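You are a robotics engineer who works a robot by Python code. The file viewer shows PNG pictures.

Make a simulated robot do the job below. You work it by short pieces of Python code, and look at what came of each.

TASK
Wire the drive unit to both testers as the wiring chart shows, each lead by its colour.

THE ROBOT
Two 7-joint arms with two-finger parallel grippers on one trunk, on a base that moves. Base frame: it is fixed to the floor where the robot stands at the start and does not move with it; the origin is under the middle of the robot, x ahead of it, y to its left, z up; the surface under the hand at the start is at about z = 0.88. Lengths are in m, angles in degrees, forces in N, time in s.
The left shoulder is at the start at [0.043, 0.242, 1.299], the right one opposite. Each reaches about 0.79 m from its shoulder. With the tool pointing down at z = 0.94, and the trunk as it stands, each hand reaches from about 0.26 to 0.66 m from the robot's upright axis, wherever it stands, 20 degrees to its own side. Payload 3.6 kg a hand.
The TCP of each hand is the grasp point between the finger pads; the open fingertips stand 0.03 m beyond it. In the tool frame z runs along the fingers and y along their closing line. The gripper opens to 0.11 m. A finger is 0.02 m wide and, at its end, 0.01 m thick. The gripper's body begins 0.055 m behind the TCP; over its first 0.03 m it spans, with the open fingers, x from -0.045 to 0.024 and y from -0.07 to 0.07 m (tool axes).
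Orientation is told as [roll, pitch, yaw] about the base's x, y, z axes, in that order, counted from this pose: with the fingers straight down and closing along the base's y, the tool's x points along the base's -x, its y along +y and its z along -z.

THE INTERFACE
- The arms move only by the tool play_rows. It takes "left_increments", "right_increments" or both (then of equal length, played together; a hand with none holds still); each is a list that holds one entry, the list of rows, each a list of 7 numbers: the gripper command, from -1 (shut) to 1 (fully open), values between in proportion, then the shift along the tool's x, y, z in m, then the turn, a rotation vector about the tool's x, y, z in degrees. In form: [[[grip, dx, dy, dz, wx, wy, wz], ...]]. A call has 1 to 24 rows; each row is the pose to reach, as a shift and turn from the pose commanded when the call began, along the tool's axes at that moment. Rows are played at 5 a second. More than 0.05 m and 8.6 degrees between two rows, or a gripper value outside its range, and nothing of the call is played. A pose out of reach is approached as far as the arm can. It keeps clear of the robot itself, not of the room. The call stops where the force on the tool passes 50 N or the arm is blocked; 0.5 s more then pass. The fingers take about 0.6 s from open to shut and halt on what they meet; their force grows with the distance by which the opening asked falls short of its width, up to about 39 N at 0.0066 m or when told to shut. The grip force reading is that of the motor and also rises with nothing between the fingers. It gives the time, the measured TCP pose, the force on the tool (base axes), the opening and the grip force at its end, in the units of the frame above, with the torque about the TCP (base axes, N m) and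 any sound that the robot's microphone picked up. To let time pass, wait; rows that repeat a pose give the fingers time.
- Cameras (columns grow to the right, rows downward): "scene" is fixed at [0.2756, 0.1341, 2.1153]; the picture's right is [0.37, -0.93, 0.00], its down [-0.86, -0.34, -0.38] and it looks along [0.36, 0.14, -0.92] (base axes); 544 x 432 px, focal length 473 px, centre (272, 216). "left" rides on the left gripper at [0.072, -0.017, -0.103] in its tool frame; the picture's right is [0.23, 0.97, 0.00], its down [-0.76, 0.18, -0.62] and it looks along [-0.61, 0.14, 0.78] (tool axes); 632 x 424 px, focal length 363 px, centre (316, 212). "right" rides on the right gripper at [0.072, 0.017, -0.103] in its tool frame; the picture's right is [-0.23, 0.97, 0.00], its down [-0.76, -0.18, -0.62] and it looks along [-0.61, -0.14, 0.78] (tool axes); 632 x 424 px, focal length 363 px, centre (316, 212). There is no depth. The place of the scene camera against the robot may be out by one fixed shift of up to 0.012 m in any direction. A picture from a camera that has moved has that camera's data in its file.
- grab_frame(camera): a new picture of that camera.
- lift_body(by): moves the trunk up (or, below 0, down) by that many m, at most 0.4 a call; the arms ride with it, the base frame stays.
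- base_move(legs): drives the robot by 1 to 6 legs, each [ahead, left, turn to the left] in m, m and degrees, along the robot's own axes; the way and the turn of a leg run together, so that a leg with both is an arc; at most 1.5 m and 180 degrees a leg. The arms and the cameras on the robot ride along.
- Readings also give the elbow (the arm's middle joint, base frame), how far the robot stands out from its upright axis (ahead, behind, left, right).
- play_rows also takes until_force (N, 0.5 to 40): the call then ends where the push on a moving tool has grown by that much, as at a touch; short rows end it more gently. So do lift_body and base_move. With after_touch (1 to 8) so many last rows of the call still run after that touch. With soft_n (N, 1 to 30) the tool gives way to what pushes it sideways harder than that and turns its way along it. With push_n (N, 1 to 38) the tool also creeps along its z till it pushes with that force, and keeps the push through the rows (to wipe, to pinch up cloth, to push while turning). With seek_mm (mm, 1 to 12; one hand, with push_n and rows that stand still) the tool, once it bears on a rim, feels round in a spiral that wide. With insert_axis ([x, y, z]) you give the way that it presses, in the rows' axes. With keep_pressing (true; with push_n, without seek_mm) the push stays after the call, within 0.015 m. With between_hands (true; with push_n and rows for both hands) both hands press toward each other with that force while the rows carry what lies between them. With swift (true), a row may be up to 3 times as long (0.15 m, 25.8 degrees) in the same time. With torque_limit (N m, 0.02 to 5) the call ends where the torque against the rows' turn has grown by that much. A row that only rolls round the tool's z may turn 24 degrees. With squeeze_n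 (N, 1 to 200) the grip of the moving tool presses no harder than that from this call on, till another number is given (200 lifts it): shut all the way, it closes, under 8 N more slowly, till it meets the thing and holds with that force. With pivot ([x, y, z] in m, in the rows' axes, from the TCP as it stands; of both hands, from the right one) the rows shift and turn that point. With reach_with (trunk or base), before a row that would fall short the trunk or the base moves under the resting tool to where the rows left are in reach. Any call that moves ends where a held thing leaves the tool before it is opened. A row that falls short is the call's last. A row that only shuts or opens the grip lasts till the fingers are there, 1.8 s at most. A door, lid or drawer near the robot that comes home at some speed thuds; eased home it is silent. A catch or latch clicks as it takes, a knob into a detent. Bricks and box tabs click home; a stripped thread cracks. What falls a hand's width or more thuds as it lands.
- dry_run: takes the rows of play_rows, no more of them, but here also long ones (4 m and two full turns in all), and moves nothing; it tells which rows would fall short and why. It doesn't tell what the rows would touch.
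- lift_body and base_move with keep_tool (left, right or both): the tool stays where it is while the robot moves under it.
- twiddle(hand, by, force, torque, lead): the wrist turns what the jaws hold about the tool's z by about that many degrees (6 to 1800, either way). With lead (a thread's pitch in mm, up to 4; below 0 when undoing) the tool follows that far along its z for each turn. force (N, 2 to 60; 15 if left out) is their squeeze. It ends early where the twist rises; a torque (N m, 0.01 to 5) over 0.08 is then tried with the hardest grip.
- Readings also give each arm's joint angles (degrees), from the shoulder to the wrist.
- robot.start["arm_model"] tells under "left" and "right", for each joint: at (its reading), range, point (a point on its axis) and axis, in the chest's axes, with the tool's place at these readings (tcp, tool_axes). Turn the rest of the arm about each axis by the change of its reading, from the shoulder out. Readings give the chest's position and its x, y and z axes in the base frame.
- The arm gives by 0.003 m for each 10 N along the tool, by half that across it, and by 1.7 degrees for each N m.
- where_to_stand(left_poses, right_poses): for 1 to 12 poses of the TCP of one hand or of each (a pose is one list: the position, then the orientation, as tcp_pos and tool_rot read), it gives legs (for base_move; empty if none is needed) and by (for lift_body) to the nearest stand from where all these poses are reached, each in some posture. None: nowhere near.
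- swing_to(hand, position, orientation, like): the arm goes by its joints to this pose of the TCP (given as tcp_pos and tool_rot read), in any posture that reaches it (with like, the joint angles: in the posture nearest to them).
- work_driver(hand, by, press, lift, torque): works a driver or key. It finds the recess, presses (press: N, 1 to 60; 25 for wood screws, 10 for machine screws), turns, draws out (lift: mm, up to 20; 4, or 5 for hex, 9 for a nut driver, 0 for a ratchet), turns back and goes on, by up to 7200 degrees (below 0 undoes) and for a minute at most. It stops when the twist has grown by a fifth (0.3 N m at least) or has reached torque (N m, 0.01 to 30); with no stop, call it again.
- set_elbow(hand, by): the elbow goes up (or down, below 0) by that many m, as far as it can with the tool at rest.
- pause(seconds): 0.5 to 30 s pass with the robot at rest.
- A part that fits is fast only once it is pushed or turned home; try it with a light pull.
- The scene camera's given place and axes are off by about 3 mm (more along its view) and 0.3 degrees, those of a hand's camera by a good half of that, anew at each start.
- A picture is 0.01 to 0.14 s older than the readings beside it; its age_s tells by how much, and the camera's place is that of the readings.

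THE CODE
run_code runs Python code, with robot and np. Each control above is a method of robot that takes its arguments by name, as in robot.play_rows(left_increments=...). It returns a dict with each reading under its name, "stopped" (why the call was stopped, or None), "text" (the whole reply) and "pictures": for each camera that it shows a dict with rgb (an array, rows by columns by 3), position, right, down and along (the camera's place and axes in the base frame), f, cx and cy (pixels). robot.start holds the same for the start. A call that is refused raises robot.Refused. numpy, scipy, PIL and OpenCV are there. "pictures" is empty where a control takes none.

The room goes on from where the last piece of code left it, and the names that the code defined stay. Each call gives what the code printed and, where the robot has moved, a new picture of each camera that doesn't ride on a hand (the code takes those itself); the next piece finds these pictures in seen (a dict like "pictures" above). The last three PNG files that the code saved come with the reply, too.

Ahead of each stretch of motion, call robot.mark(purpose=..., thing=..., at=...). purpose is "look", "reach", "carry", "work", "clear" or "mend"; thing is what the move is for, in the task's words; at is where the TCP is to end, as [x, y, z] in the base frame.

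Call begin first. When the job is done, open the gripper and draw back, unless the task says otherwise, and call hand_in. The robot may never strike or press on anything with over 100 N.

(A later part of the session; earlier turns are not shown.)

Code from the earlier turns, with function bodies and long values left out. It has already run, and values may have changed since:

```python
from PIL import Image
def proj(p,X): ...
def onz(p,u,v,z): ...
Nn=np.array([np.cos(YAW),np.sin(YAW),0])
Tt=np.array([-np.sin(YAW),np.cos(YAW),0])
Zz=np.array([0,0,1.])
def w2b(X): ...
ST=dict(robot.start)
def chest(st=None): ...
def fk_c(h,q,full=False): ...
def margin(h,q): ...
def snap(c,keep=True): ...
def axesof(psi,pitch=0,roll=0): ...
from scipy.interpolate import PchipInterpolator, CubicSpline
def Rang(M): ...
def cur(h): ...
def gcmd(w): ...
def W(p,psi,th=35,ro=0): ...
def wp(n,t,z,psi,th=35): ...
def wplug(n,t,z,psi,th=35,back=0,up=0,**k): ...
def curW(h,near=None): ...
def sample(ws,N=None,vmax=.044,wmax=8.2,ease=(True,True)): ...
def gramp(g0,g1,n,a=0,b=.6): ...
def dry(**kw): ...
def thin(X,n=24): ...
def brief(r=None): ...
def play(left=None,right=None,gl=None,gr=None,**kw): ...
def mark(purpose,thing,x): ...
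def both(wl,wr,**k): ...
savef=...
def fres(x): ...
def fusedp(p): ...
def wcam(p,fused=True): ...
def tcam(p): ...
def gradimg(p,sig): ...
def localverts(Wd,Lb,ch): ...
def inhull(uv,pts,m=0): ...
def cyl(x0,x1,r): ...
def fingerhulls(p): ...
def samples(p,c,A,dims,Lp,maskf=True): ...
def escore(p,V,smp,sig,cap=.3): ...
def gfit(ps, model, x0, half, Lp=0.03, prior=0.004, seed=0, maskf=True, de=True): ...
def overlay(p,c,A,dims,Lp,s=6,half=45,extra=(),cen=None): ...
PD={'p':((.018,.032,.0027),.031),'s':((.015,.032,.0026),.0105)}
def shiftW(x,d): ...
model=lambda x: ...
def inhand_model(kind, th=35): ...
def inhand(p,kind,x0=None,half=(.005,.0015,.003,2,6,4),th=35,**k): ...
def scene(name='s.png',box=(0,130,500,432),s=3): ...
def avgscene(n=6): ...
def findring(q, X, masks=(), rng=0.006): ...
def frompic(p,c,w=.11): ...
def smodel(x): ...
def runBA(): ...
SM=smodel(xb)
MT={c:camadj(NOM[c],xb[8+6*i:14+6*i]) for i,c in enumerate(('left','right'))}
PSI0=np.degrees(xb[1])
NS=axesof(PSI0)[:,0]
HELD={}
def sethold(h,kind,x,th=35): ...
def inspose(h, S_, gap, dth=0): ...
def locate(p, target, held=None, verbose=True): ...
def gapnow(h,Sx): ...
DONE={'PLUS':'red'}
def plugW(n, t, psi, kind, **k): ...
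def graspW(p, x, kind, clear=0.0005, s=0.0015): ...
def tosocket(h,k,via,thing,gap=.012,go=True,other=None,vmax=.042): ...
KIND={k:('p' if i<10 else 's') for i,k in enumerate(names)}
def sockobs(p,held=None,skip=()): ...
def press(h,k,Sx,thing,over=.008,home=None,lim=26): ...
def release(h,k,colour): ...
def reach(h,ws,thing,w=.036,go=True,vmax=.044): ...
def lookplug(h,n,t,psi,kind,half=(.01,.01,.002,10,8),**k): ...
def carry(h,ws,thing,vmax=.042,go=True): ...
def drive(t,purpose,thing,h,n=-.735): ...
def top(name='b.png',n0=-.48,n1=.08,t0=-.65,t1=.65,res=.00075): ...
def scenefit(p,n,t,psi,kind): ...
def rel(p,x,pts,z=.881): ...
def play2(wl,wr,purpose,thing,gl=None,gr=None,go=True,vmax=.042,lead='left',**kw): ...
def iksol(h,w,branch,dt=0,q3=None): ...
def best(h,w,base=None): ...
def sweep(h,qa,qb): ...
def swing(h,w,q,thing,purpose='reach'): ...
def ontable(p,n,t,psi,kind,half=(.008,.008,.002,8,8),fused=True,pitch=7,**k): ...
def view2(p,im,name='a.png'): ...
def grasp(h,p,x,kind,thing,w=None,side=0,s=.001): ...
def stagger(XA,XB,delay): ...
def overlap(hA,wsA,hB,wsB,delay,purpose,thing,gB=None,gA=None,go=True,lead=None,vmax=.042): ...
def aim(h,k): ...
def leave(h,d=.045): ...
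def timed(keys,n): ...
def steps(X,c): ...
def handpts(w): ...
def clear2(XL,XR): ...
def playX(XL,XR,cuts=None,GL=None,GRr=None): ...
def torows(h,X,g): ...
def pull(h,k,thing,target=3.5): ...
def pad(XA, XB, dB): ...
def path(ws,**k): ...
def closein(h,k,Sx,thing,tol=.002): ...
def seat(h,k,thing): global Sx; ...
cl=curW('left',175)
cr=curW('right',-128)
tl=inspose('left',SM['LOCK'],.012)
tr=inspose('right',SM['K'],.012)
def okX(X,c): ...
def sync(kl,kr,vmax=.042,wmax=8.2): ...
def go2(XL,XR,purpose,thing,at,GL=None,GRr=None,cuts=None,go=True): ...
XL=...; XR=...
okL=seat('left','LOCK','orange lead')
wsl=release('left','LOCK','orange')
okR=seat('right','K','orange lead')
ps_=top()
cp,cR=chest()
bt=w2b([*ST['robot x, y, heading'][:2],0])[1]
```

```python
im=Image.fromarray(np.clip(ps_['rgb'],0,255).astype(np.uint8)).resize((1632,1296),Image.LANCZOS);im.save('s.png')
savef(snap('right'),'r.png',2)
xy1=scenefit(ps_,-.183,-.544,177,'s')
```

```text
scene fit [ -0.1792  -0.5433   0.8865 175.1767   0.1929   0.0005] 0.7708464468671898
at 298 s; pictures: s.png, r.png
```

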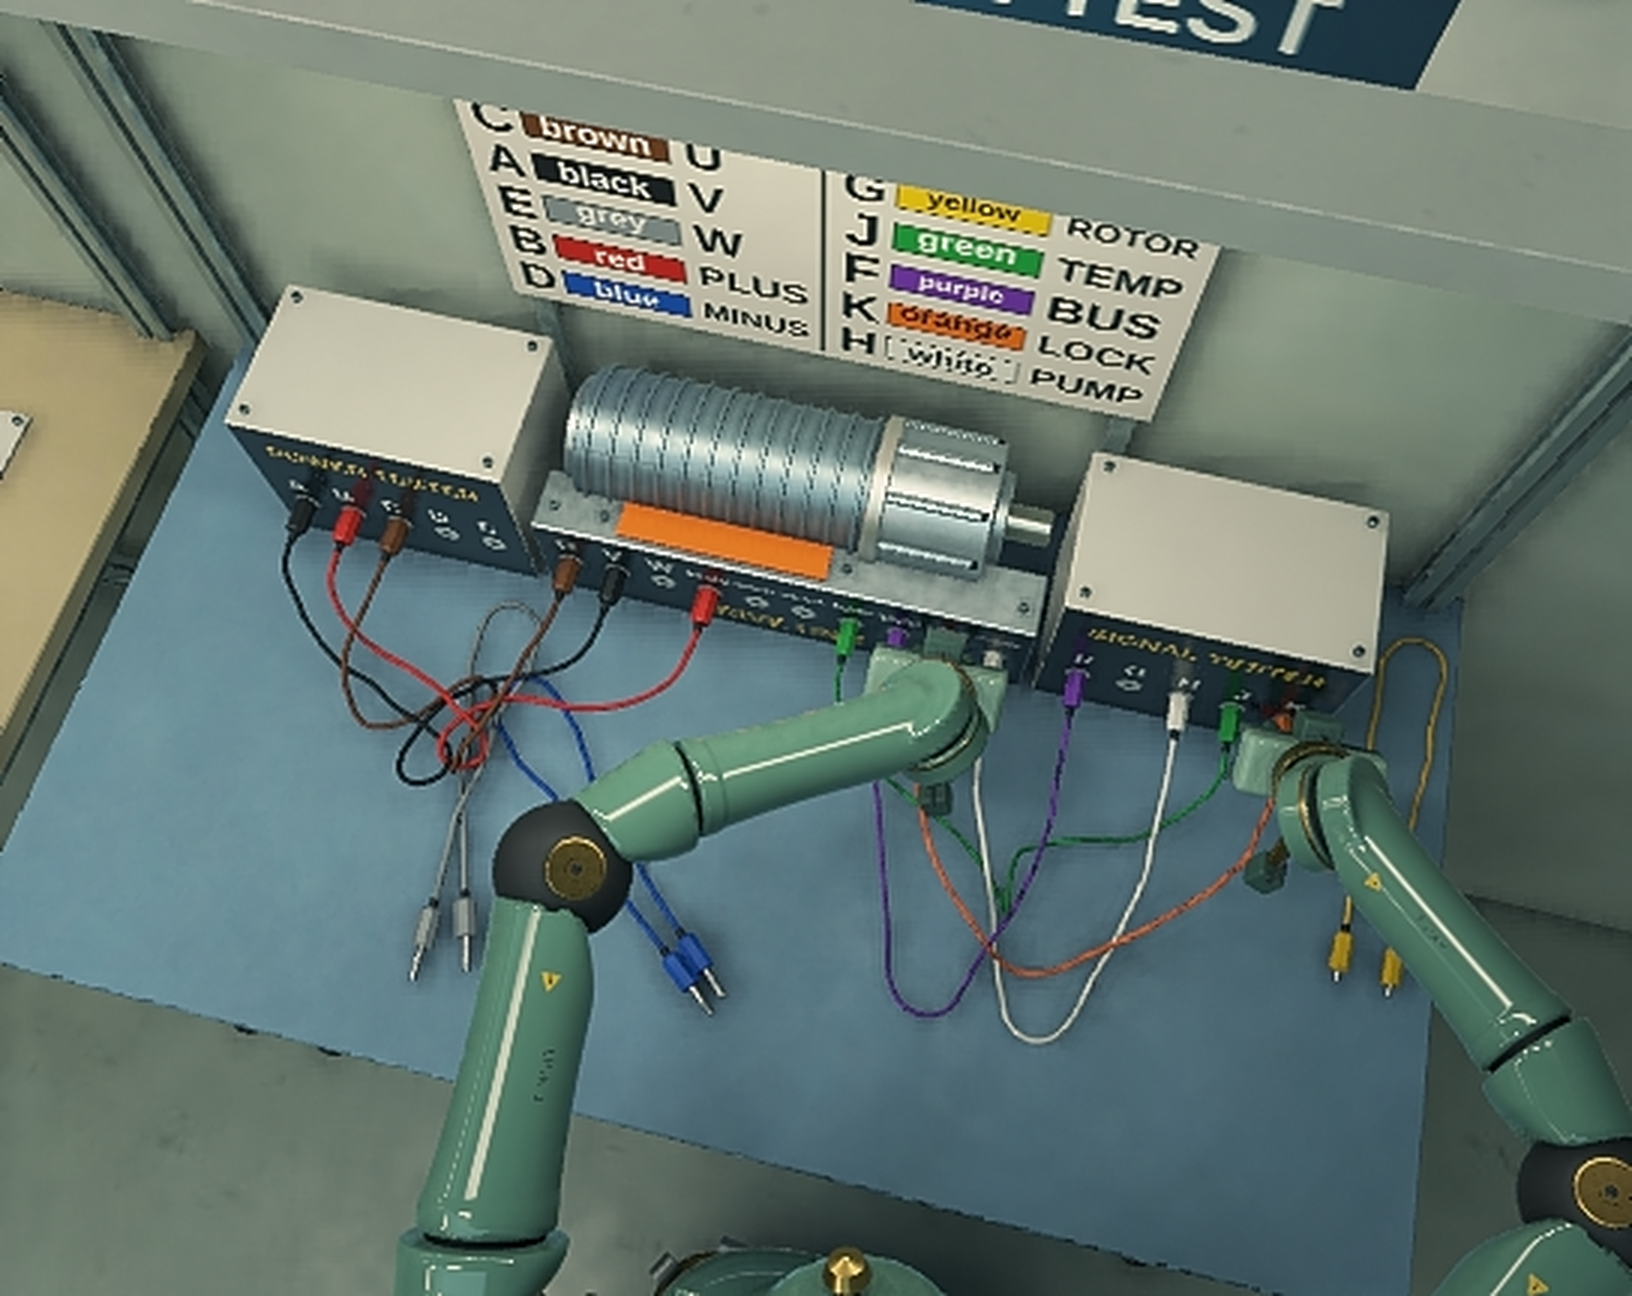

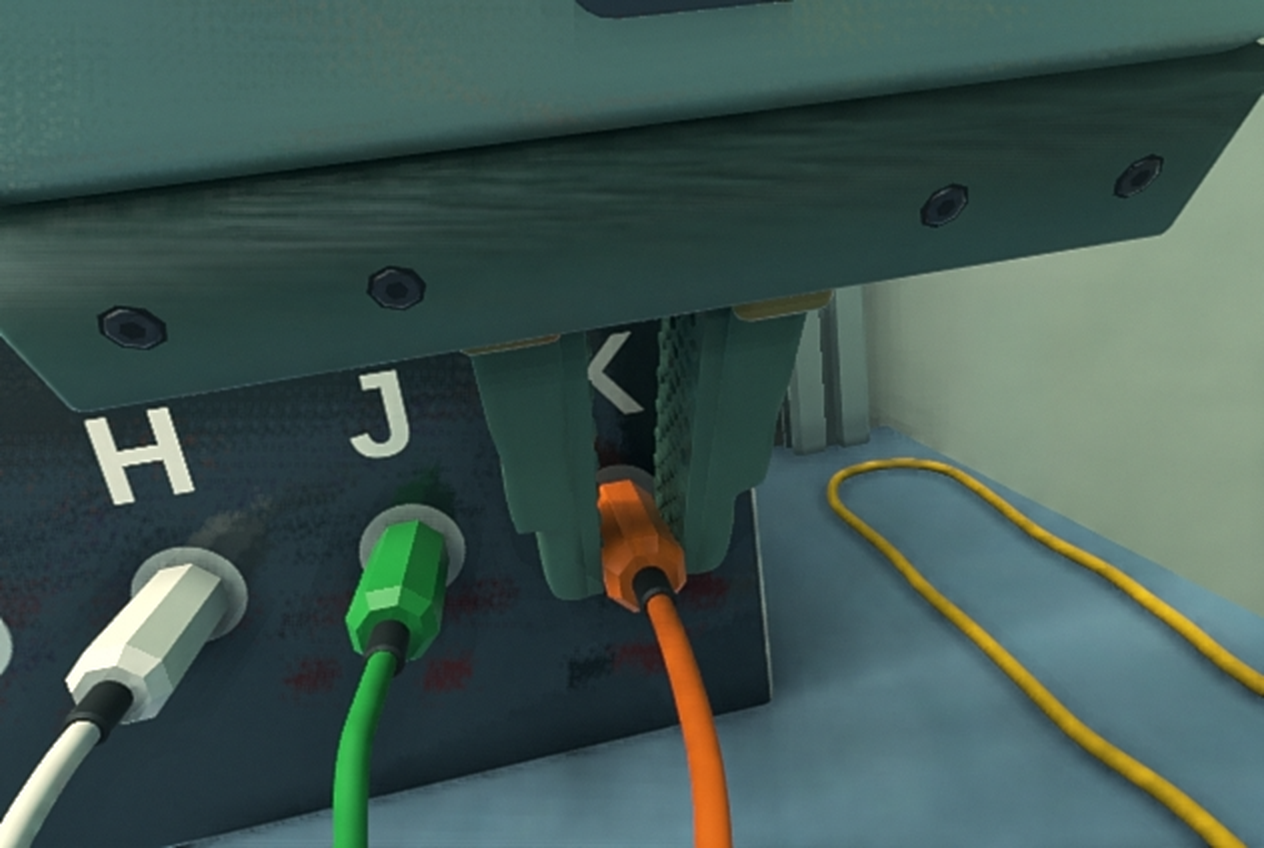

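```python
ws=release('right','K','orange')
wr=ws+[wp(-.17,-.48,1.04,-35),wp(-.25,-.50,1.05,-100),wp(-.23,-.475,1.0,-172)]
wsl[0]=curW('left')
wl=wsl+[wp(-.17,-.09,1.03,0),wp(-.29,-.02,1.02,0)]
XR,XL=pad(path(wr,vmax=.042),path(wl,vmax=.03),0)
if go2(XL,XR,'clear','orange lead',XR[-1]):
    r=drive(-.285,'reach','yellow lead','right',n=-.73)
    pre=plugW(-.182,-.5435,-184,'s',back=.008,up=.028)
    print(dry(right=[pre,plugW(-.182,-.5435,-184,'s',up=-.004),plugW(-.185,-.588,-184,'s',up=.03),plugW(-.185,-.588,-184,'s',up=-.004)]))
```

```text
25 min clearance 0.134 at 0, max plug distance 0.498
every row is in reach
  > left joints allow a turn about the tool's z of: [80.0, -310.0]
  > right joints allow a turn about the tool's z of: [210.0, -140.0]
left tcp [-0.2894 -0.019   1.0215] ang [ 0.1 34.8 -0.2] F [-0.3  0.5 -0.2] w 0.0308 gf 0.0 q [ 137   51 -117  142 -137   88 -111] elb [-0.45  0.26  1.25]
right tcp [-0.2311 -0.4767  1.0013] ang [-171.9   35.1    0.3] F [-0.1 -0.1 -0.8] w 0.0307 gf 0.2 q [ 117   33 -113   73 -116  146  -30] elb [-0.37 -0.6   1.19]
t 304.8 base [-0.7317 -0.2128] 7.7 chest z 1.1355
left tcp [-0.2886 -0.0927  1.0214] ang [ 0.  34.7 -0.2] F [-0.6  0.5  0.2] w 0.0308 gf 0.2 q [ 138   51 -117  142 -137   88 -111] elb [-0.45  0.19  1.25]
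right tcp [-0.2285 -0.5497  0.9996] ang [-171.8   35.     0.2] F [-1.4  0.2  0.2] w 0.0307 gf 0.0 q [ 117   33 -113   73 -116  146  -30] elb [-0.37 -0.68  1.19]
t 306.2 base [-0.7284 -0.2815] 7.5 chest z 1.1358
every row is in reach
at 306 s; pictures: scene
```

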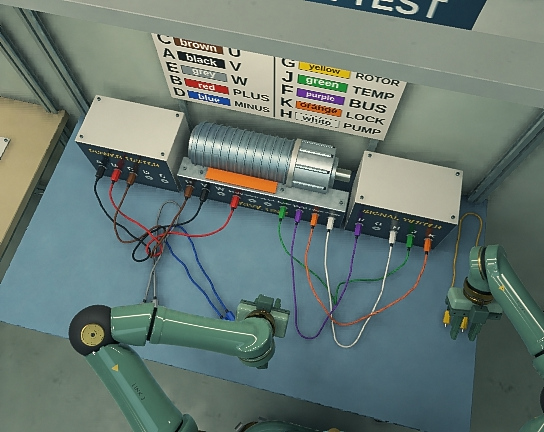

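```python
ok=reach('right',[curW('right',-172),pre],'yellow lead',w=.031,vmax=.025)
p,x,e=lookplug('right',-.182,-.5435,-184,'s')
```

```text
6 every row is in reach
  > right joints allow a turn about the tool's z of: [220.0, -130.0]
left tcp [-0.2884 -0.0907  1.0214] ang [ 0.1 34.8 -0.2] F [-0.5 -0.3 -0.4] w 0.0308 gf 0.0 q [ 138   51 -117  142 -137   88 -111] elb [-0.45  0.19  1.25]
right tcp [-0.1615 -0.5436  0.9472] ang [-184.1   35.2    0.2] F [-0.2 -0.2 -0.1] w 0.0307 gf 0.0 q [ 106   19 -116   38 -114  146  -38] elb [-0.34 -0.6   1.15]
t 307.9 base [-0.7284 -0.2811] 7.5 chest z 1.1374
plug [  -0.1831   -0.5428    0.8869 -184.078    -0.3968   -0.0426] 0.6676536920328143
at 308 s; pictures: scene, a.png
```

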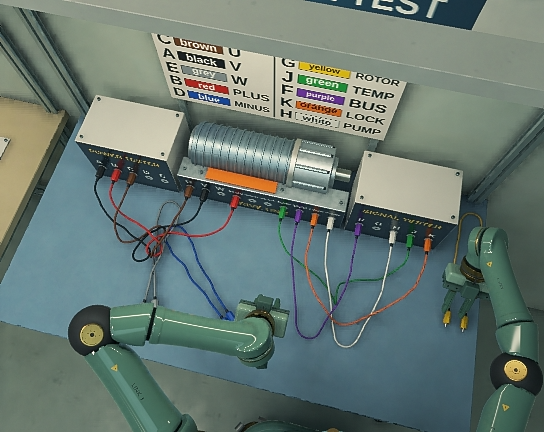

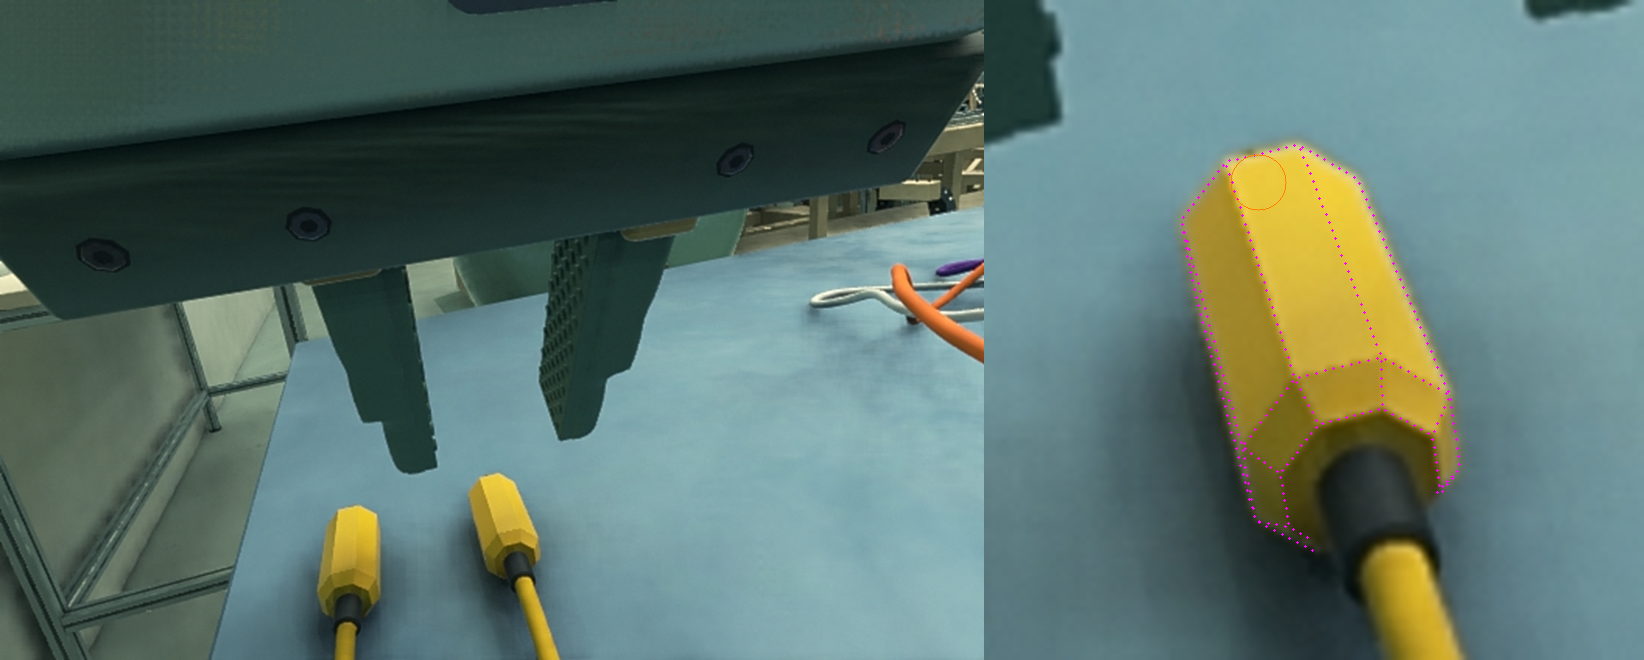

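```python
q_=wcam(p)
for u,v in [(215,430),(300,340)]: print('floor pt',np.round(w2b(onz(q_,(984-u)*632/984,(660-v)*424/660,0.)),2))
ok=grasp('right',p,x,'s','yellow lead');print(ok)
c0=curW('right',-184)
via=[c0,shiftW(c0,Zz*.03-Nn*.012),wplug(-.27,-.53,.985,-150),wplug(-.28,-.46,1.02,-95),wplug(-.19,-.37,1.01,-35)]
X=tosocket('right','G',via,'yellow lead',go=False);print(clear2([curW('left')]*len(X),X))
```

```text
floor pt [-2.62 -1.33  0.  ]
floor pt [-3.92 -1.04  0.  ]
down: F [0.1 0.4 2.3] z 0.9108 above aim 0.0007 stopped in row 8 (ri
  > right joints allow a turn about the tool's z of: [220.0, -140.0]
left tcp [-0.2883 -0.0907  1.0213] ang [ 0.1 34.8 -0.2] F [ 0.4  0.1 -0.3] w 0.0308 gf 0.0 q [ 138   51 -117  142 -137   88 -111] elb [-0.45  0.19  1.25]
right tcp [-0.1687 -0.5454  0.9112] ang [-184.    34.8   -0.4] F [-0.5  0.7 -0.4] w 0.014 gf 39.0 q [ 102   21 -112   41 -113  140  -32] elb [-0.34 -0.61  1.13]
t 311.1 base [-0.7284 -0.2811] 7.5 chest z 1.1373
in hand [-0.0021  0.0001  0.0015 -0.0825 -0.287  -0.3239] 0.5662598734084943
True
27 every row is in reach
min clearance 0.088 at 17, max plug distance 0.470
at 311 s; pictures: scene, a.png
```

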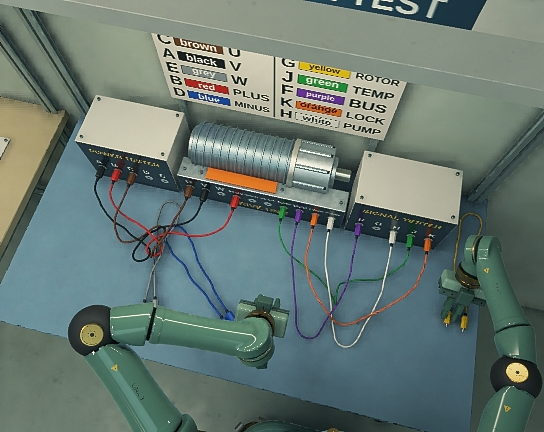

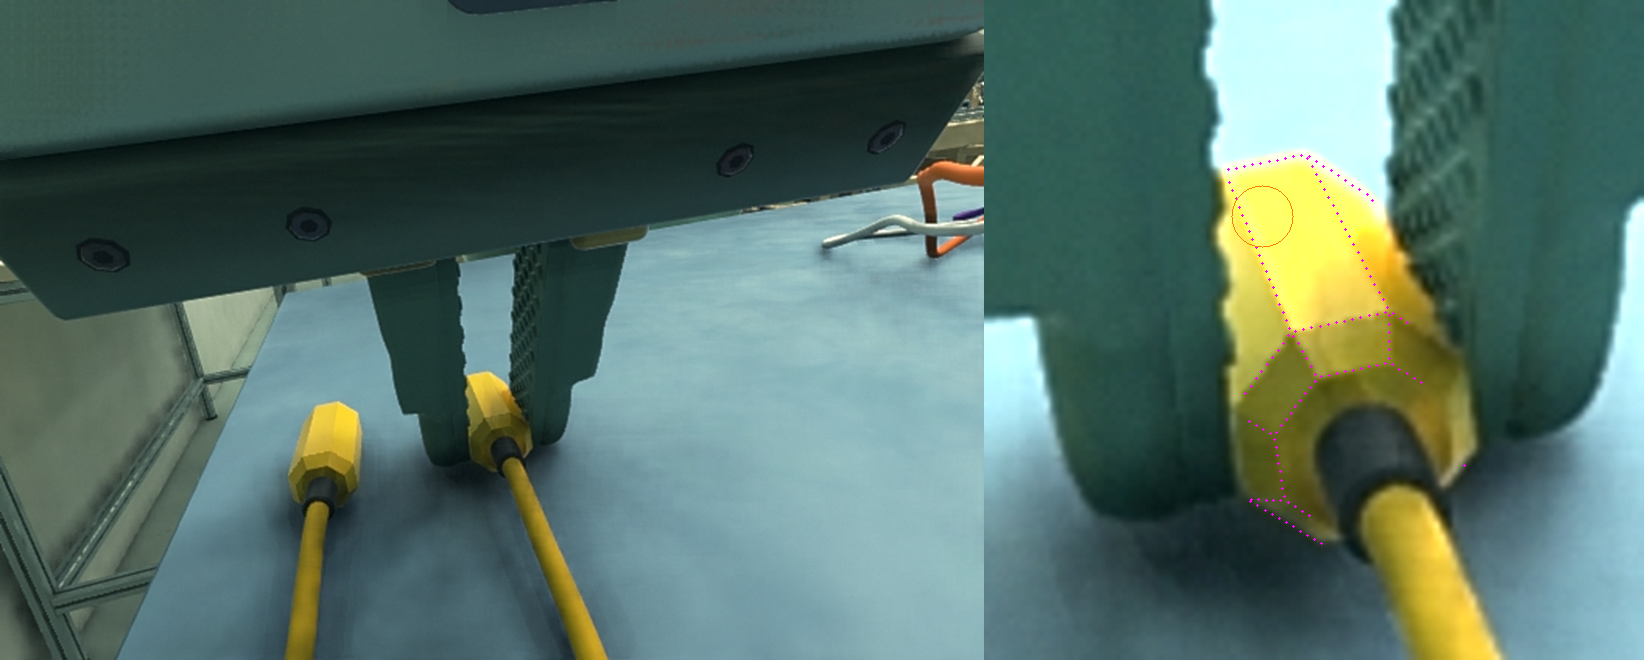

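```python
mark('carry','yellow lead to G',X[-1]);playX(None,X[:16]);ps_=top()
```

```text
> right joints allow a turn about the tool's z of: [270.0, -100.0]
left tcp [-0.2883 -0.0906  1.0214] ang [ 0.1 34.8 -0.2] F [0.4 0.5 0.2] w 0.0308 gf 0.1 q [ 137   51 -118  142 -137   88 -111] elb [-0.45  0.18  1.25]
right tcp [-0.2592 -0.4087  1.0403] ang [-70.6  35.3  -0.2] F [-0.1  0.  -0.5] w 0.014 gf 39.1 q [ 132   13 -114  104 -123  125  -72] elb [-0.37 -0.57  1.28]
t 314.6 base [-0.7284 -0.2811] 7.5 chest z 1.1387
at 315 s; pictures: scene, b.png
```

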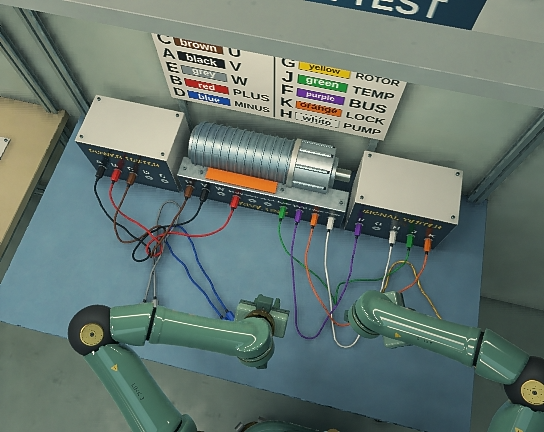

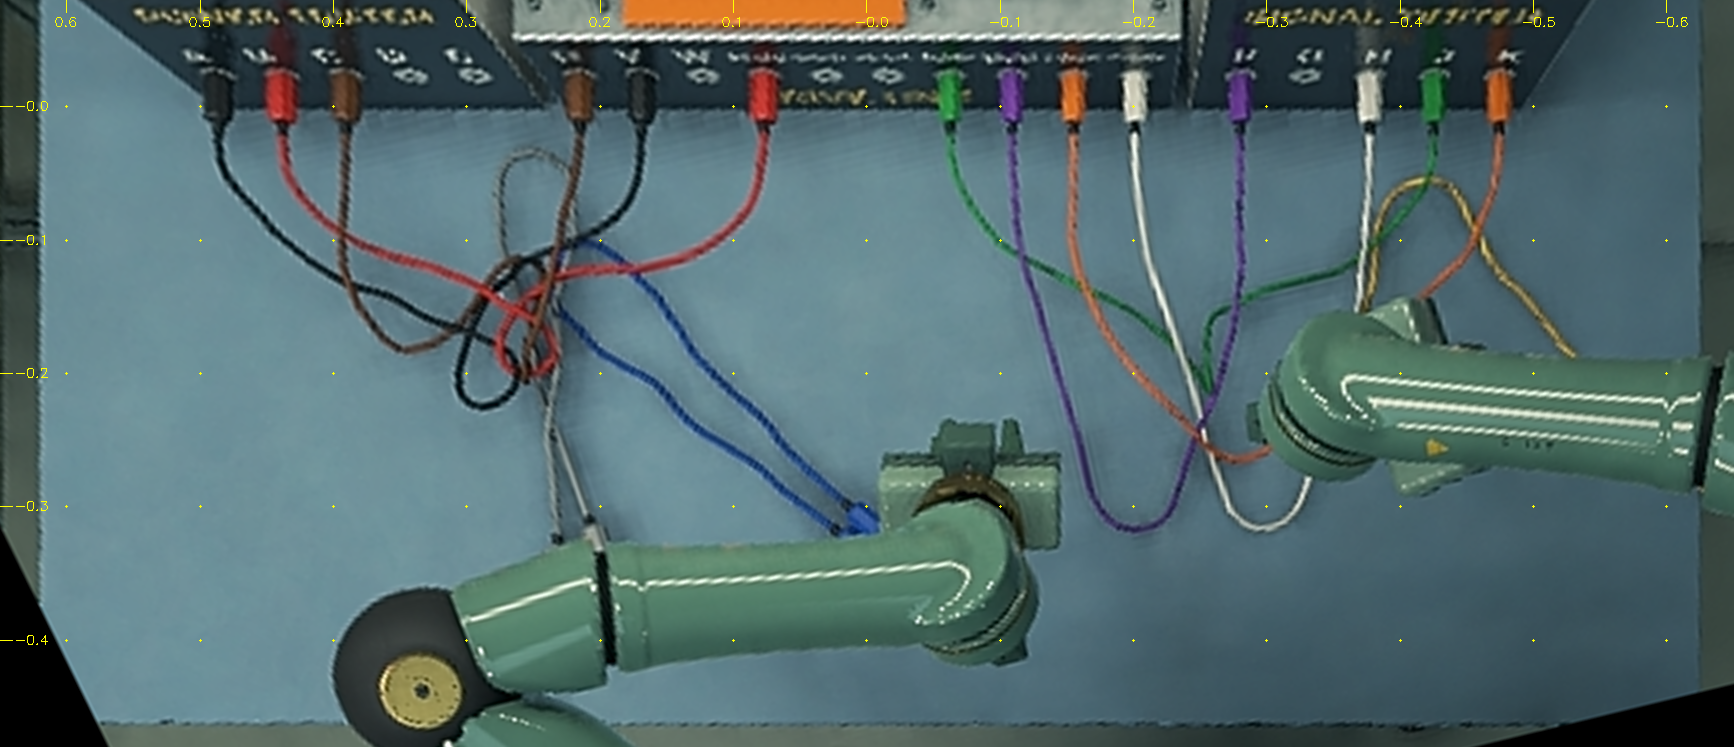

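```python
im=Image.fromarray(np.clip(ps_['rgb'],0,255).astype(np.uint8)).crop((320,210,520,380)).resize((1400,1190),Image.LANCZOS);im.save('s.png')
savef(snap('right'),'r.png',2);savef(snap('left'),'l.png',2)
```

```text
at 315 s; pictures: s.png, r.png, l.png
```

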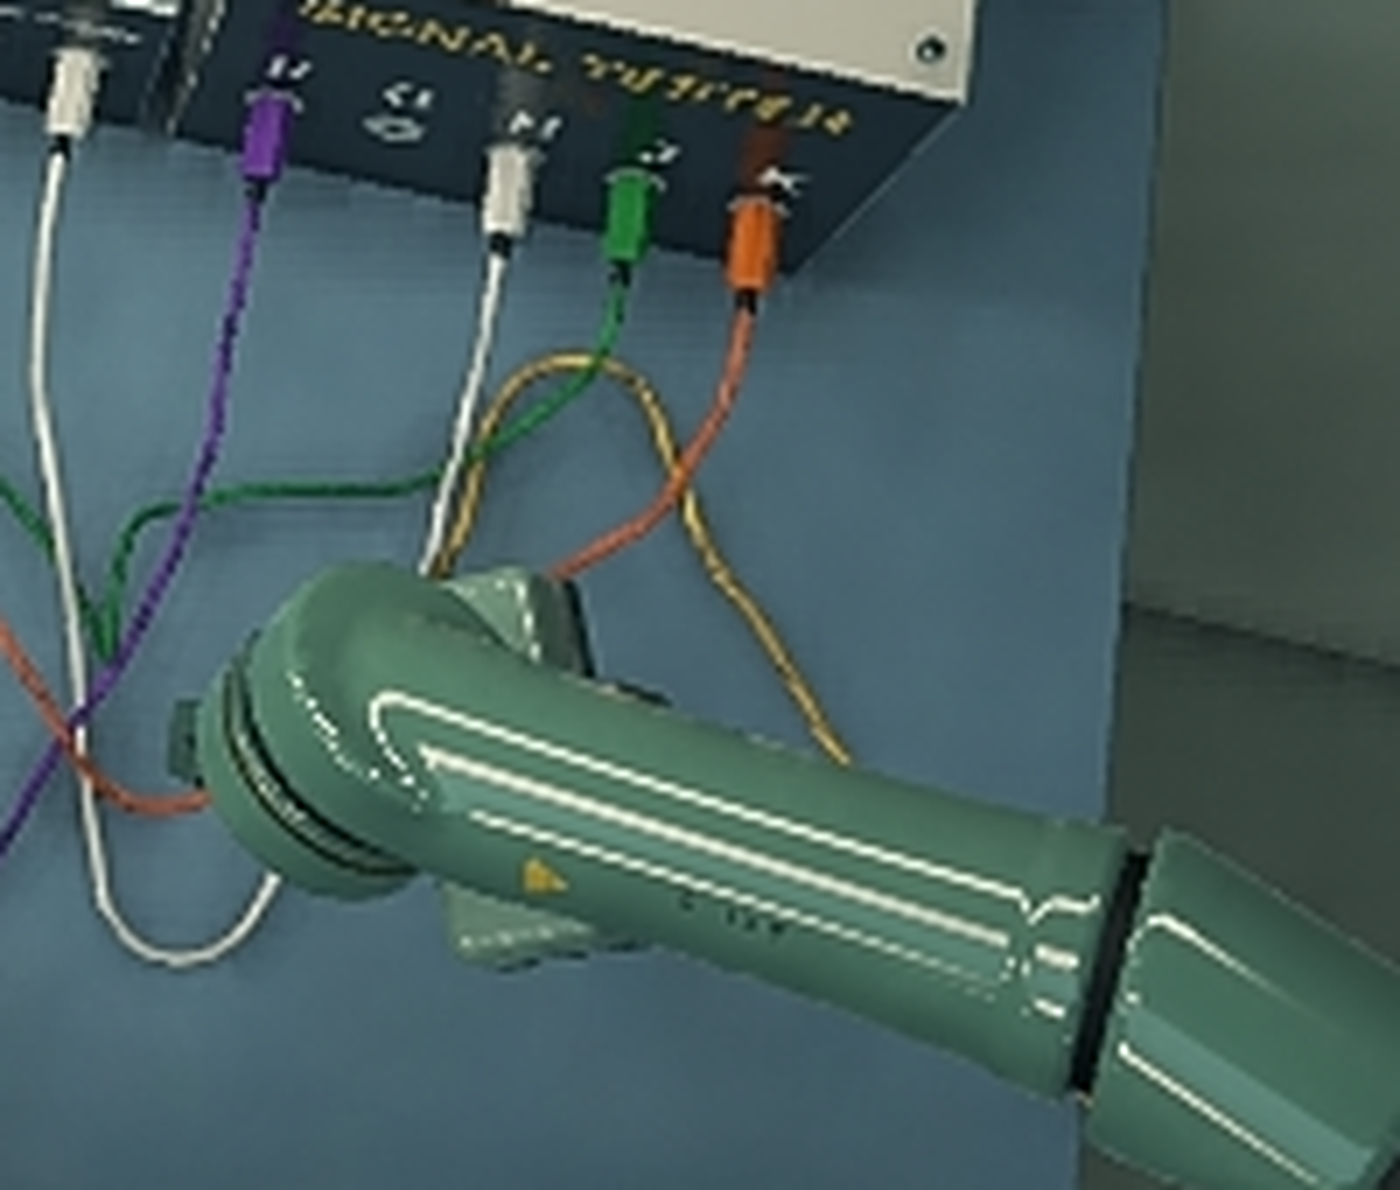

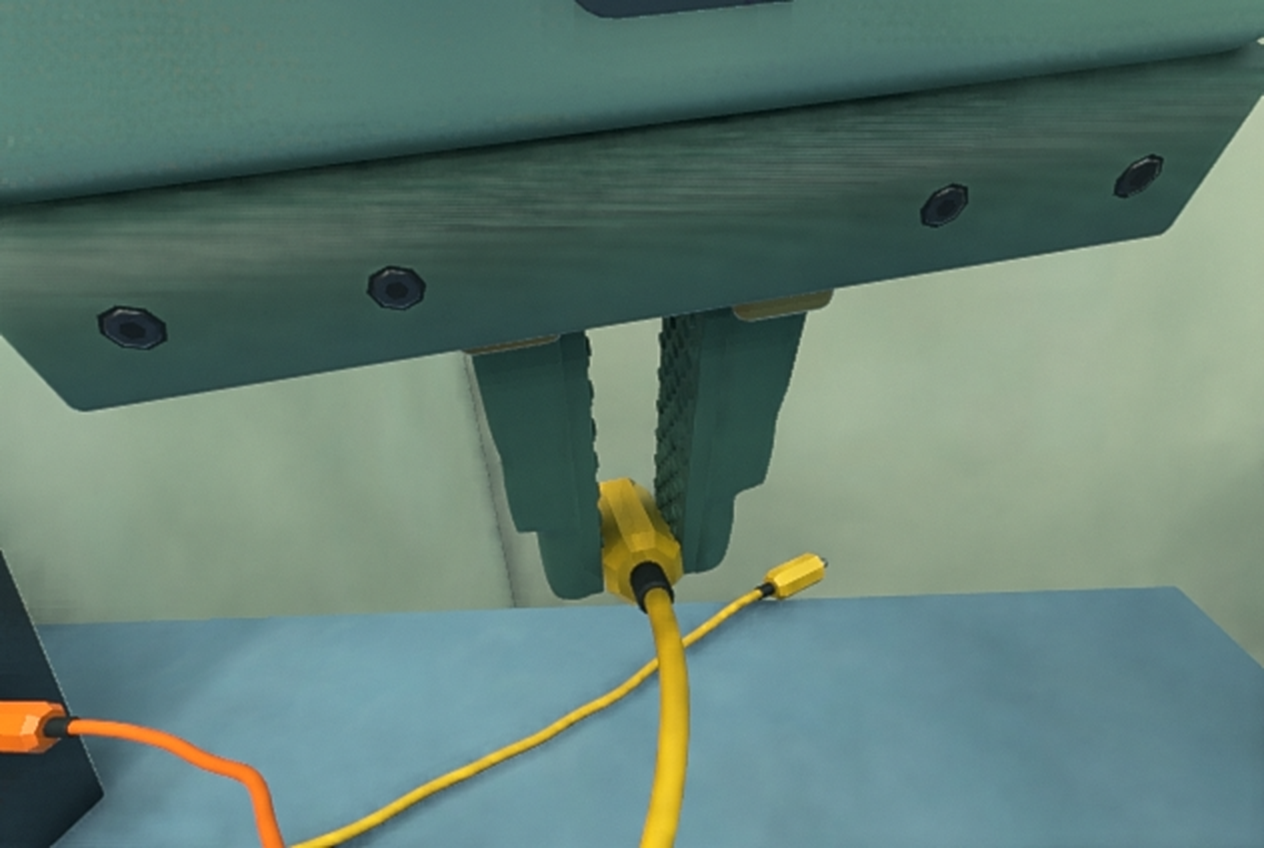

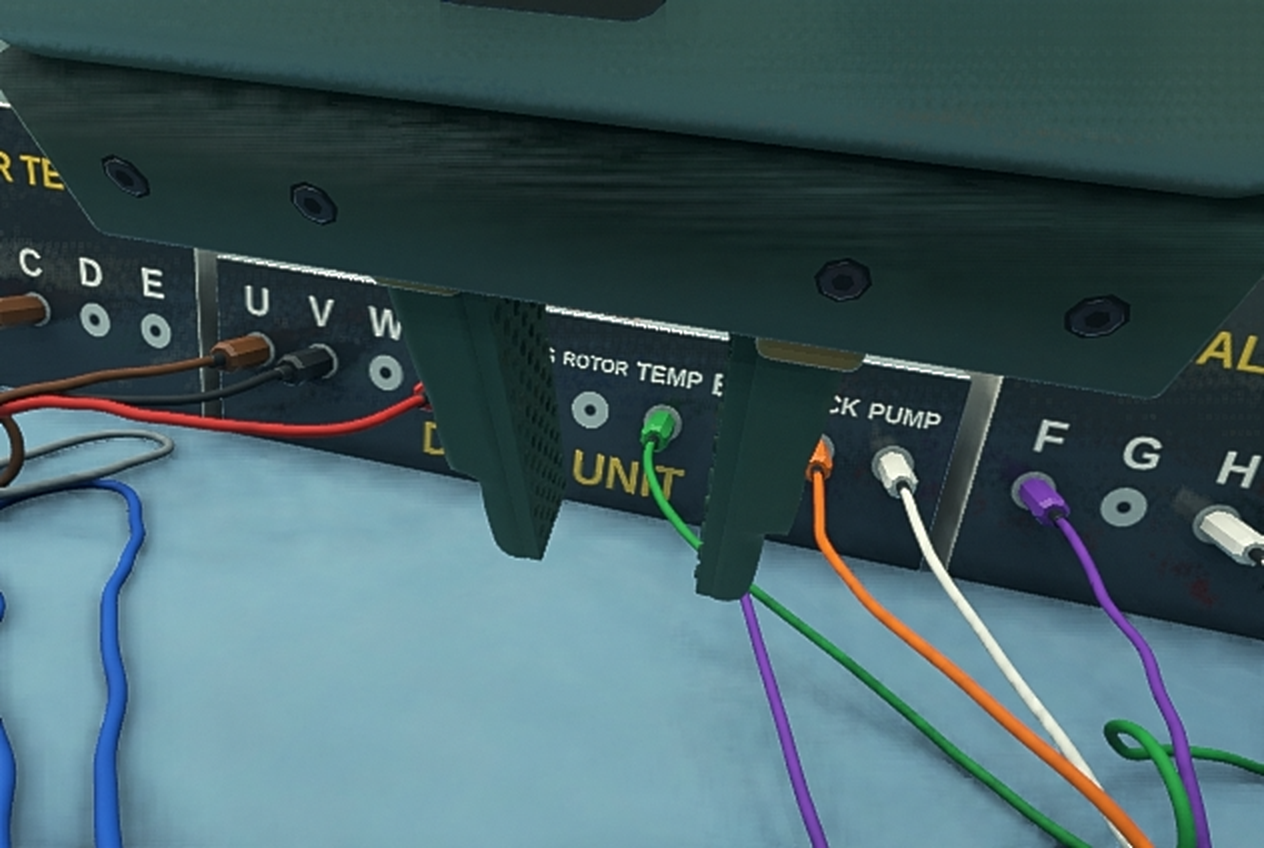

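```python
p=snap('right');q_=wcam(p)
def fl(p_,u,v,z,s=2): return np.round(w2b(onz(wcam(p_),632-u/s,424-v/s,z)),3)
for nm,u,v,z in [('tip',828,563,.8865),('centre',798,576,.8865),('boot',762,593,.885),('cord',700,633,.883),('cord',600,706,.882),('cord',450,778,.882),('cord',300,846,.882),('edge',800,598,.879),('edge',500,608,.879),('edge',1176,587,.879),('edge',100,623,.879)]: print(nm,fl(p,u,v,z))
a=Image.fromarray(p['rgb'][::-1,::-1]).crop((330,250,450,340)).resize((1200,900),Image.LANCZOS);a.save('r.png')
```

```text
tip [-0.309 -0.648  0.886]
centre [-0.292 -0.636  0.886]
boot [-0.273 -0.623  0.885]
cord [-0.243 -0.592  0.883]
cord [-0.204 -0.541  0.882]
cord [-0.152 -0.501  0.882]
cord [-0.109 -0.468  0.882]
edge [-0.292 -0.627  0.879]
edge [-0.129 -0.627  0.879]
edge [-0.464 -0.625  0.879]
edge [ 0.133 -0.627  0.879]
at 315 s; pictures: r.png
```

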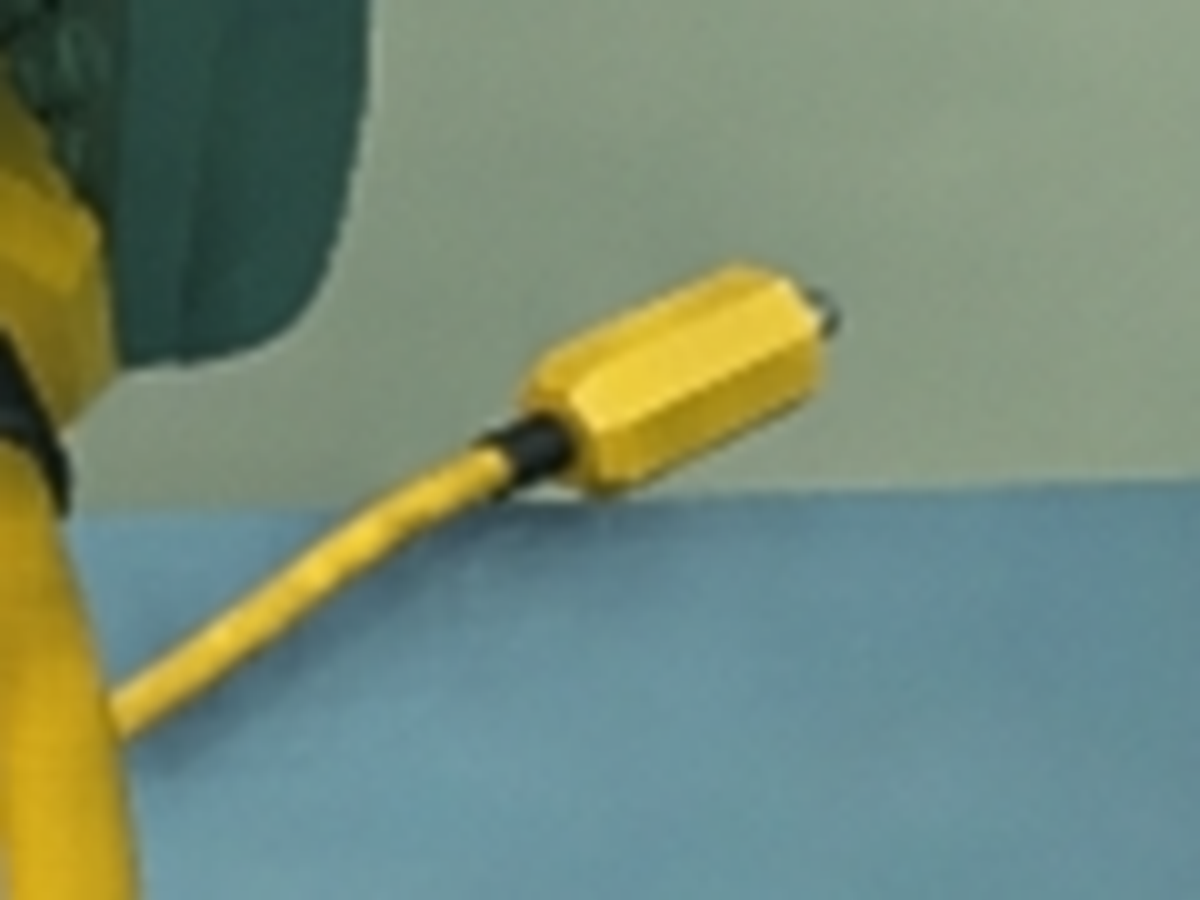

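```python
c0=curW('right',-70)
X=tosocket('right','G',[c0,wplug(-.17,-.37,1.005,-45)],'yellow lead',go=False)
mark('carry','yellow lead to G',X[-1]);playX(None,X[:6]);ps_=top(t0=-.8,t1=.1,res=.0006)
savef(snap('right'),'r.png',2)
```

```text
12 every row is in reach
  > right joints allow a turn about the tool's z of: [290.0, -80.0]
left tcp [-0.2883 -0.0907  1.0213] ang [ 0.1 34.8 -0.2] F [0.9 1.1 0.5] w 0.0308 gf 0.1 q [ 137   51 -118  142 -137   88 -111] elb [-0.45  0.18  1.25]
right tcp [-0.1533 -0.3442  1.0158] ang [-30.4  35.3   0.2] F [ 0.3 -0.3 -0.4] w 0.014 gf 39.3 q [ 125    9 -113   92 -131  100  -98] elb [-0.35 -0.55  1.25]
t 316.2 base [-0.7284 -0.2811] 7.5 chest z 1.1383
at 316 s; pictures: scene, b.png, r.png
```

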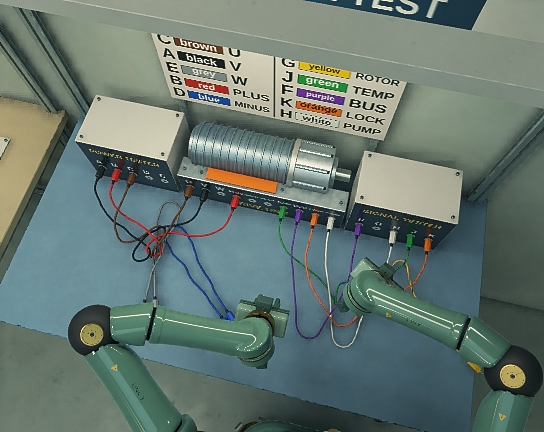

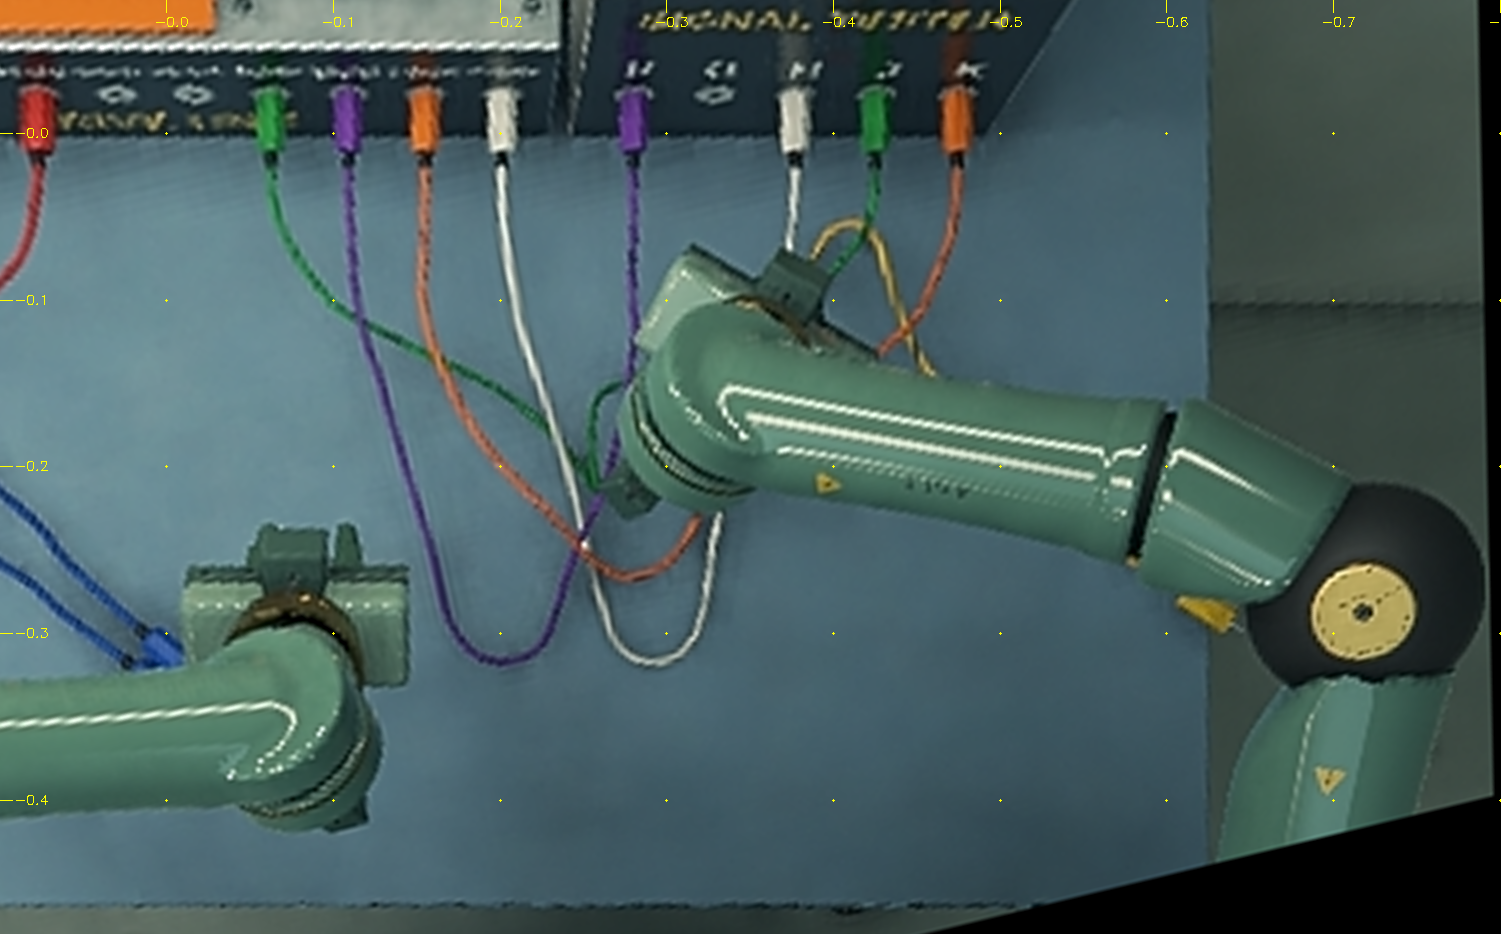

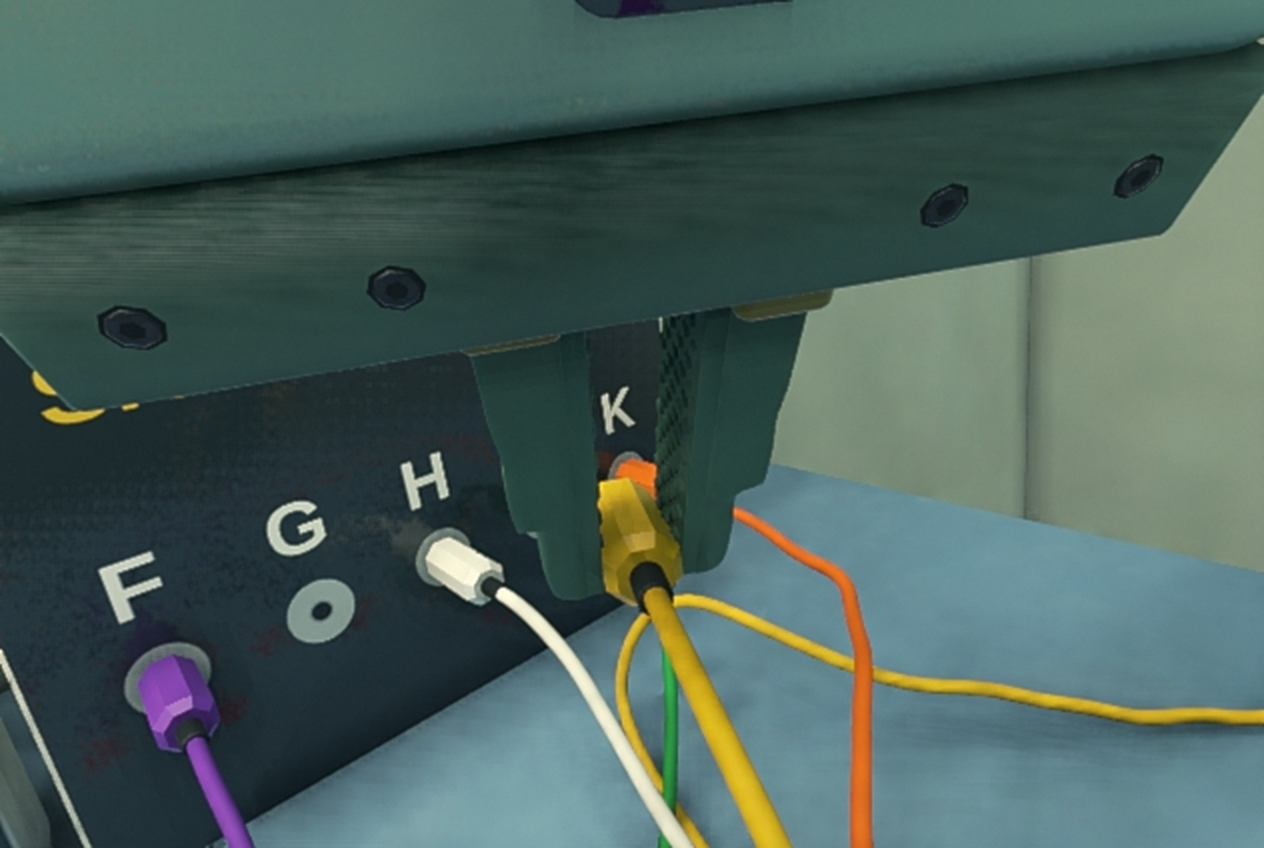

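```python
playX(None,X[6:]);Sx=aim('right','G');ps_=top(t0=-.8,t1=.1,res=.0006)
```

```text
> right joints allow a turn about the tool's z of: [320.0, -50.0]
left tcp [-0.2883 -0.0907  1.0214] ang [ 0.1 34.8 -0.2] F [-0.4  0.3  0. ] w 0.0308 gf 0.1 q [ 137   51 -118  142 -137   88 -111] elb [-0.45  0.18  1.25]
right tcp [-0.0591 -0.3227  0.9636] ang [-0.1 34.9  0.1] F [ 0.7 -0.4 -0.4] w 0.014 gf 38.7 q [ 113   10 -111   74 -128   72 -126] elb [-0.33 -0.55  1.18]
t 317.8 base [-0.7284 -0.2811] 7.5 chest z 1.1384
in hand [-0.0027  0.0002  0.0019 -0.5645  0.1844  0.0996] 0.5857049873571243
Traceback (most recent call last):
  File "code119", line 1, in <module>
    playX(None,X[6:]);Sx=aim('right','G');ps_=top(t0=-.8,t1=.1,res=.0006)
                         ~~~^^^^^^^^^^^^^
  File "code63", line 5, in aim
    Sx,ob=locate(p,k,HELD[h]['m'],);print('tip offset',gapnow(h,Sx))
          ~~~~~~^^^^^^^^^^^^^^^^^^^
  File "code26", line 17, in locate
    o=least_squares(f,np.zeros(6),x_scale=[1e-3]*3+[.1]*3,loss='soft_l1');qq=camadj(q,o.x)
  File "code26", line 16, in f
    qq=camadj(q,x);return np.r_[np.concatenate([(proj(qq,SM[k])-v[0])/(.2 if v[3]>.85 else .35) for k,v in ob.items()]),x[:3]/.002,x[3:]/.1]
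                                ~~~~~~~~~~~~~~^^^^^^^^^^^^^^^^^^^^^^^^^^^^^^^^^^^^^^^^^^^^^^^^^^^^^^^^^^^^^^^^^^^^^^^^^
ValueError: need at least one array to concatenate
at 318 s; pictures: scene
```

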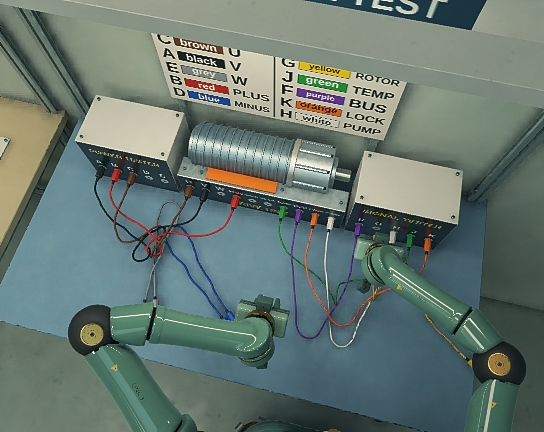

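```python
p=snap('right');q=wcam(p);masks=fingerhulls(p);c,A,dims=HELD['right']['m']
masks=masks+[proj(MT['right'],c+np.vstack([localverts(*dims),cyl(0,.048,.003)])@A.T)]
for k in DONE:
    if (SM[k]-NS*.07-q['position'])@q['along']>.02:
        d=PD[KIND[k]][0];A=axesof(PSI0);c=SM[k]-NS*.0175
        masks=masks+[proj(q,c+localverts(d[0]+.0012,d[1]+.002,d[2])@A.T),proj(q,c+cyl(0,-.04,.005)@A.T)]
for k in ['LOCK','PUMP','F','G','H','J','K']:
    r=findring(q,SM[k],masks);print(k,None if r is None else (np.round(w2b(r[0])-w2b(SM[k]),4),r[1:]))
def showaim(h,p,Sx):
    q=wcam(p,False);p_,M_=cur(h);c,A,dims=HELD[h]['m']
    im=overlay(q,p_+M_@c,M_@A,dims,PD[HELD[h]['kind']][1],6,55,extra=[Sx+.0112*(np.cos(a)*Tt+np.sin(a)*Zz) for a in np.radians(np.arange(0,360,30))])
    view2(p,im,h[0]+'.png');print('tip offset',gapnow(h,Sx))
showaim('right',p,SM['G'])
ps_=top(t0=-.8,t1=.1,res=.0006)
```

```text
LOCK None
PUMP None
F None
G None
H None
J None
K None
tip offset [ 0.0147 -0.0016  0.0005]
at 318 s; pictures: r.png, b.png
```

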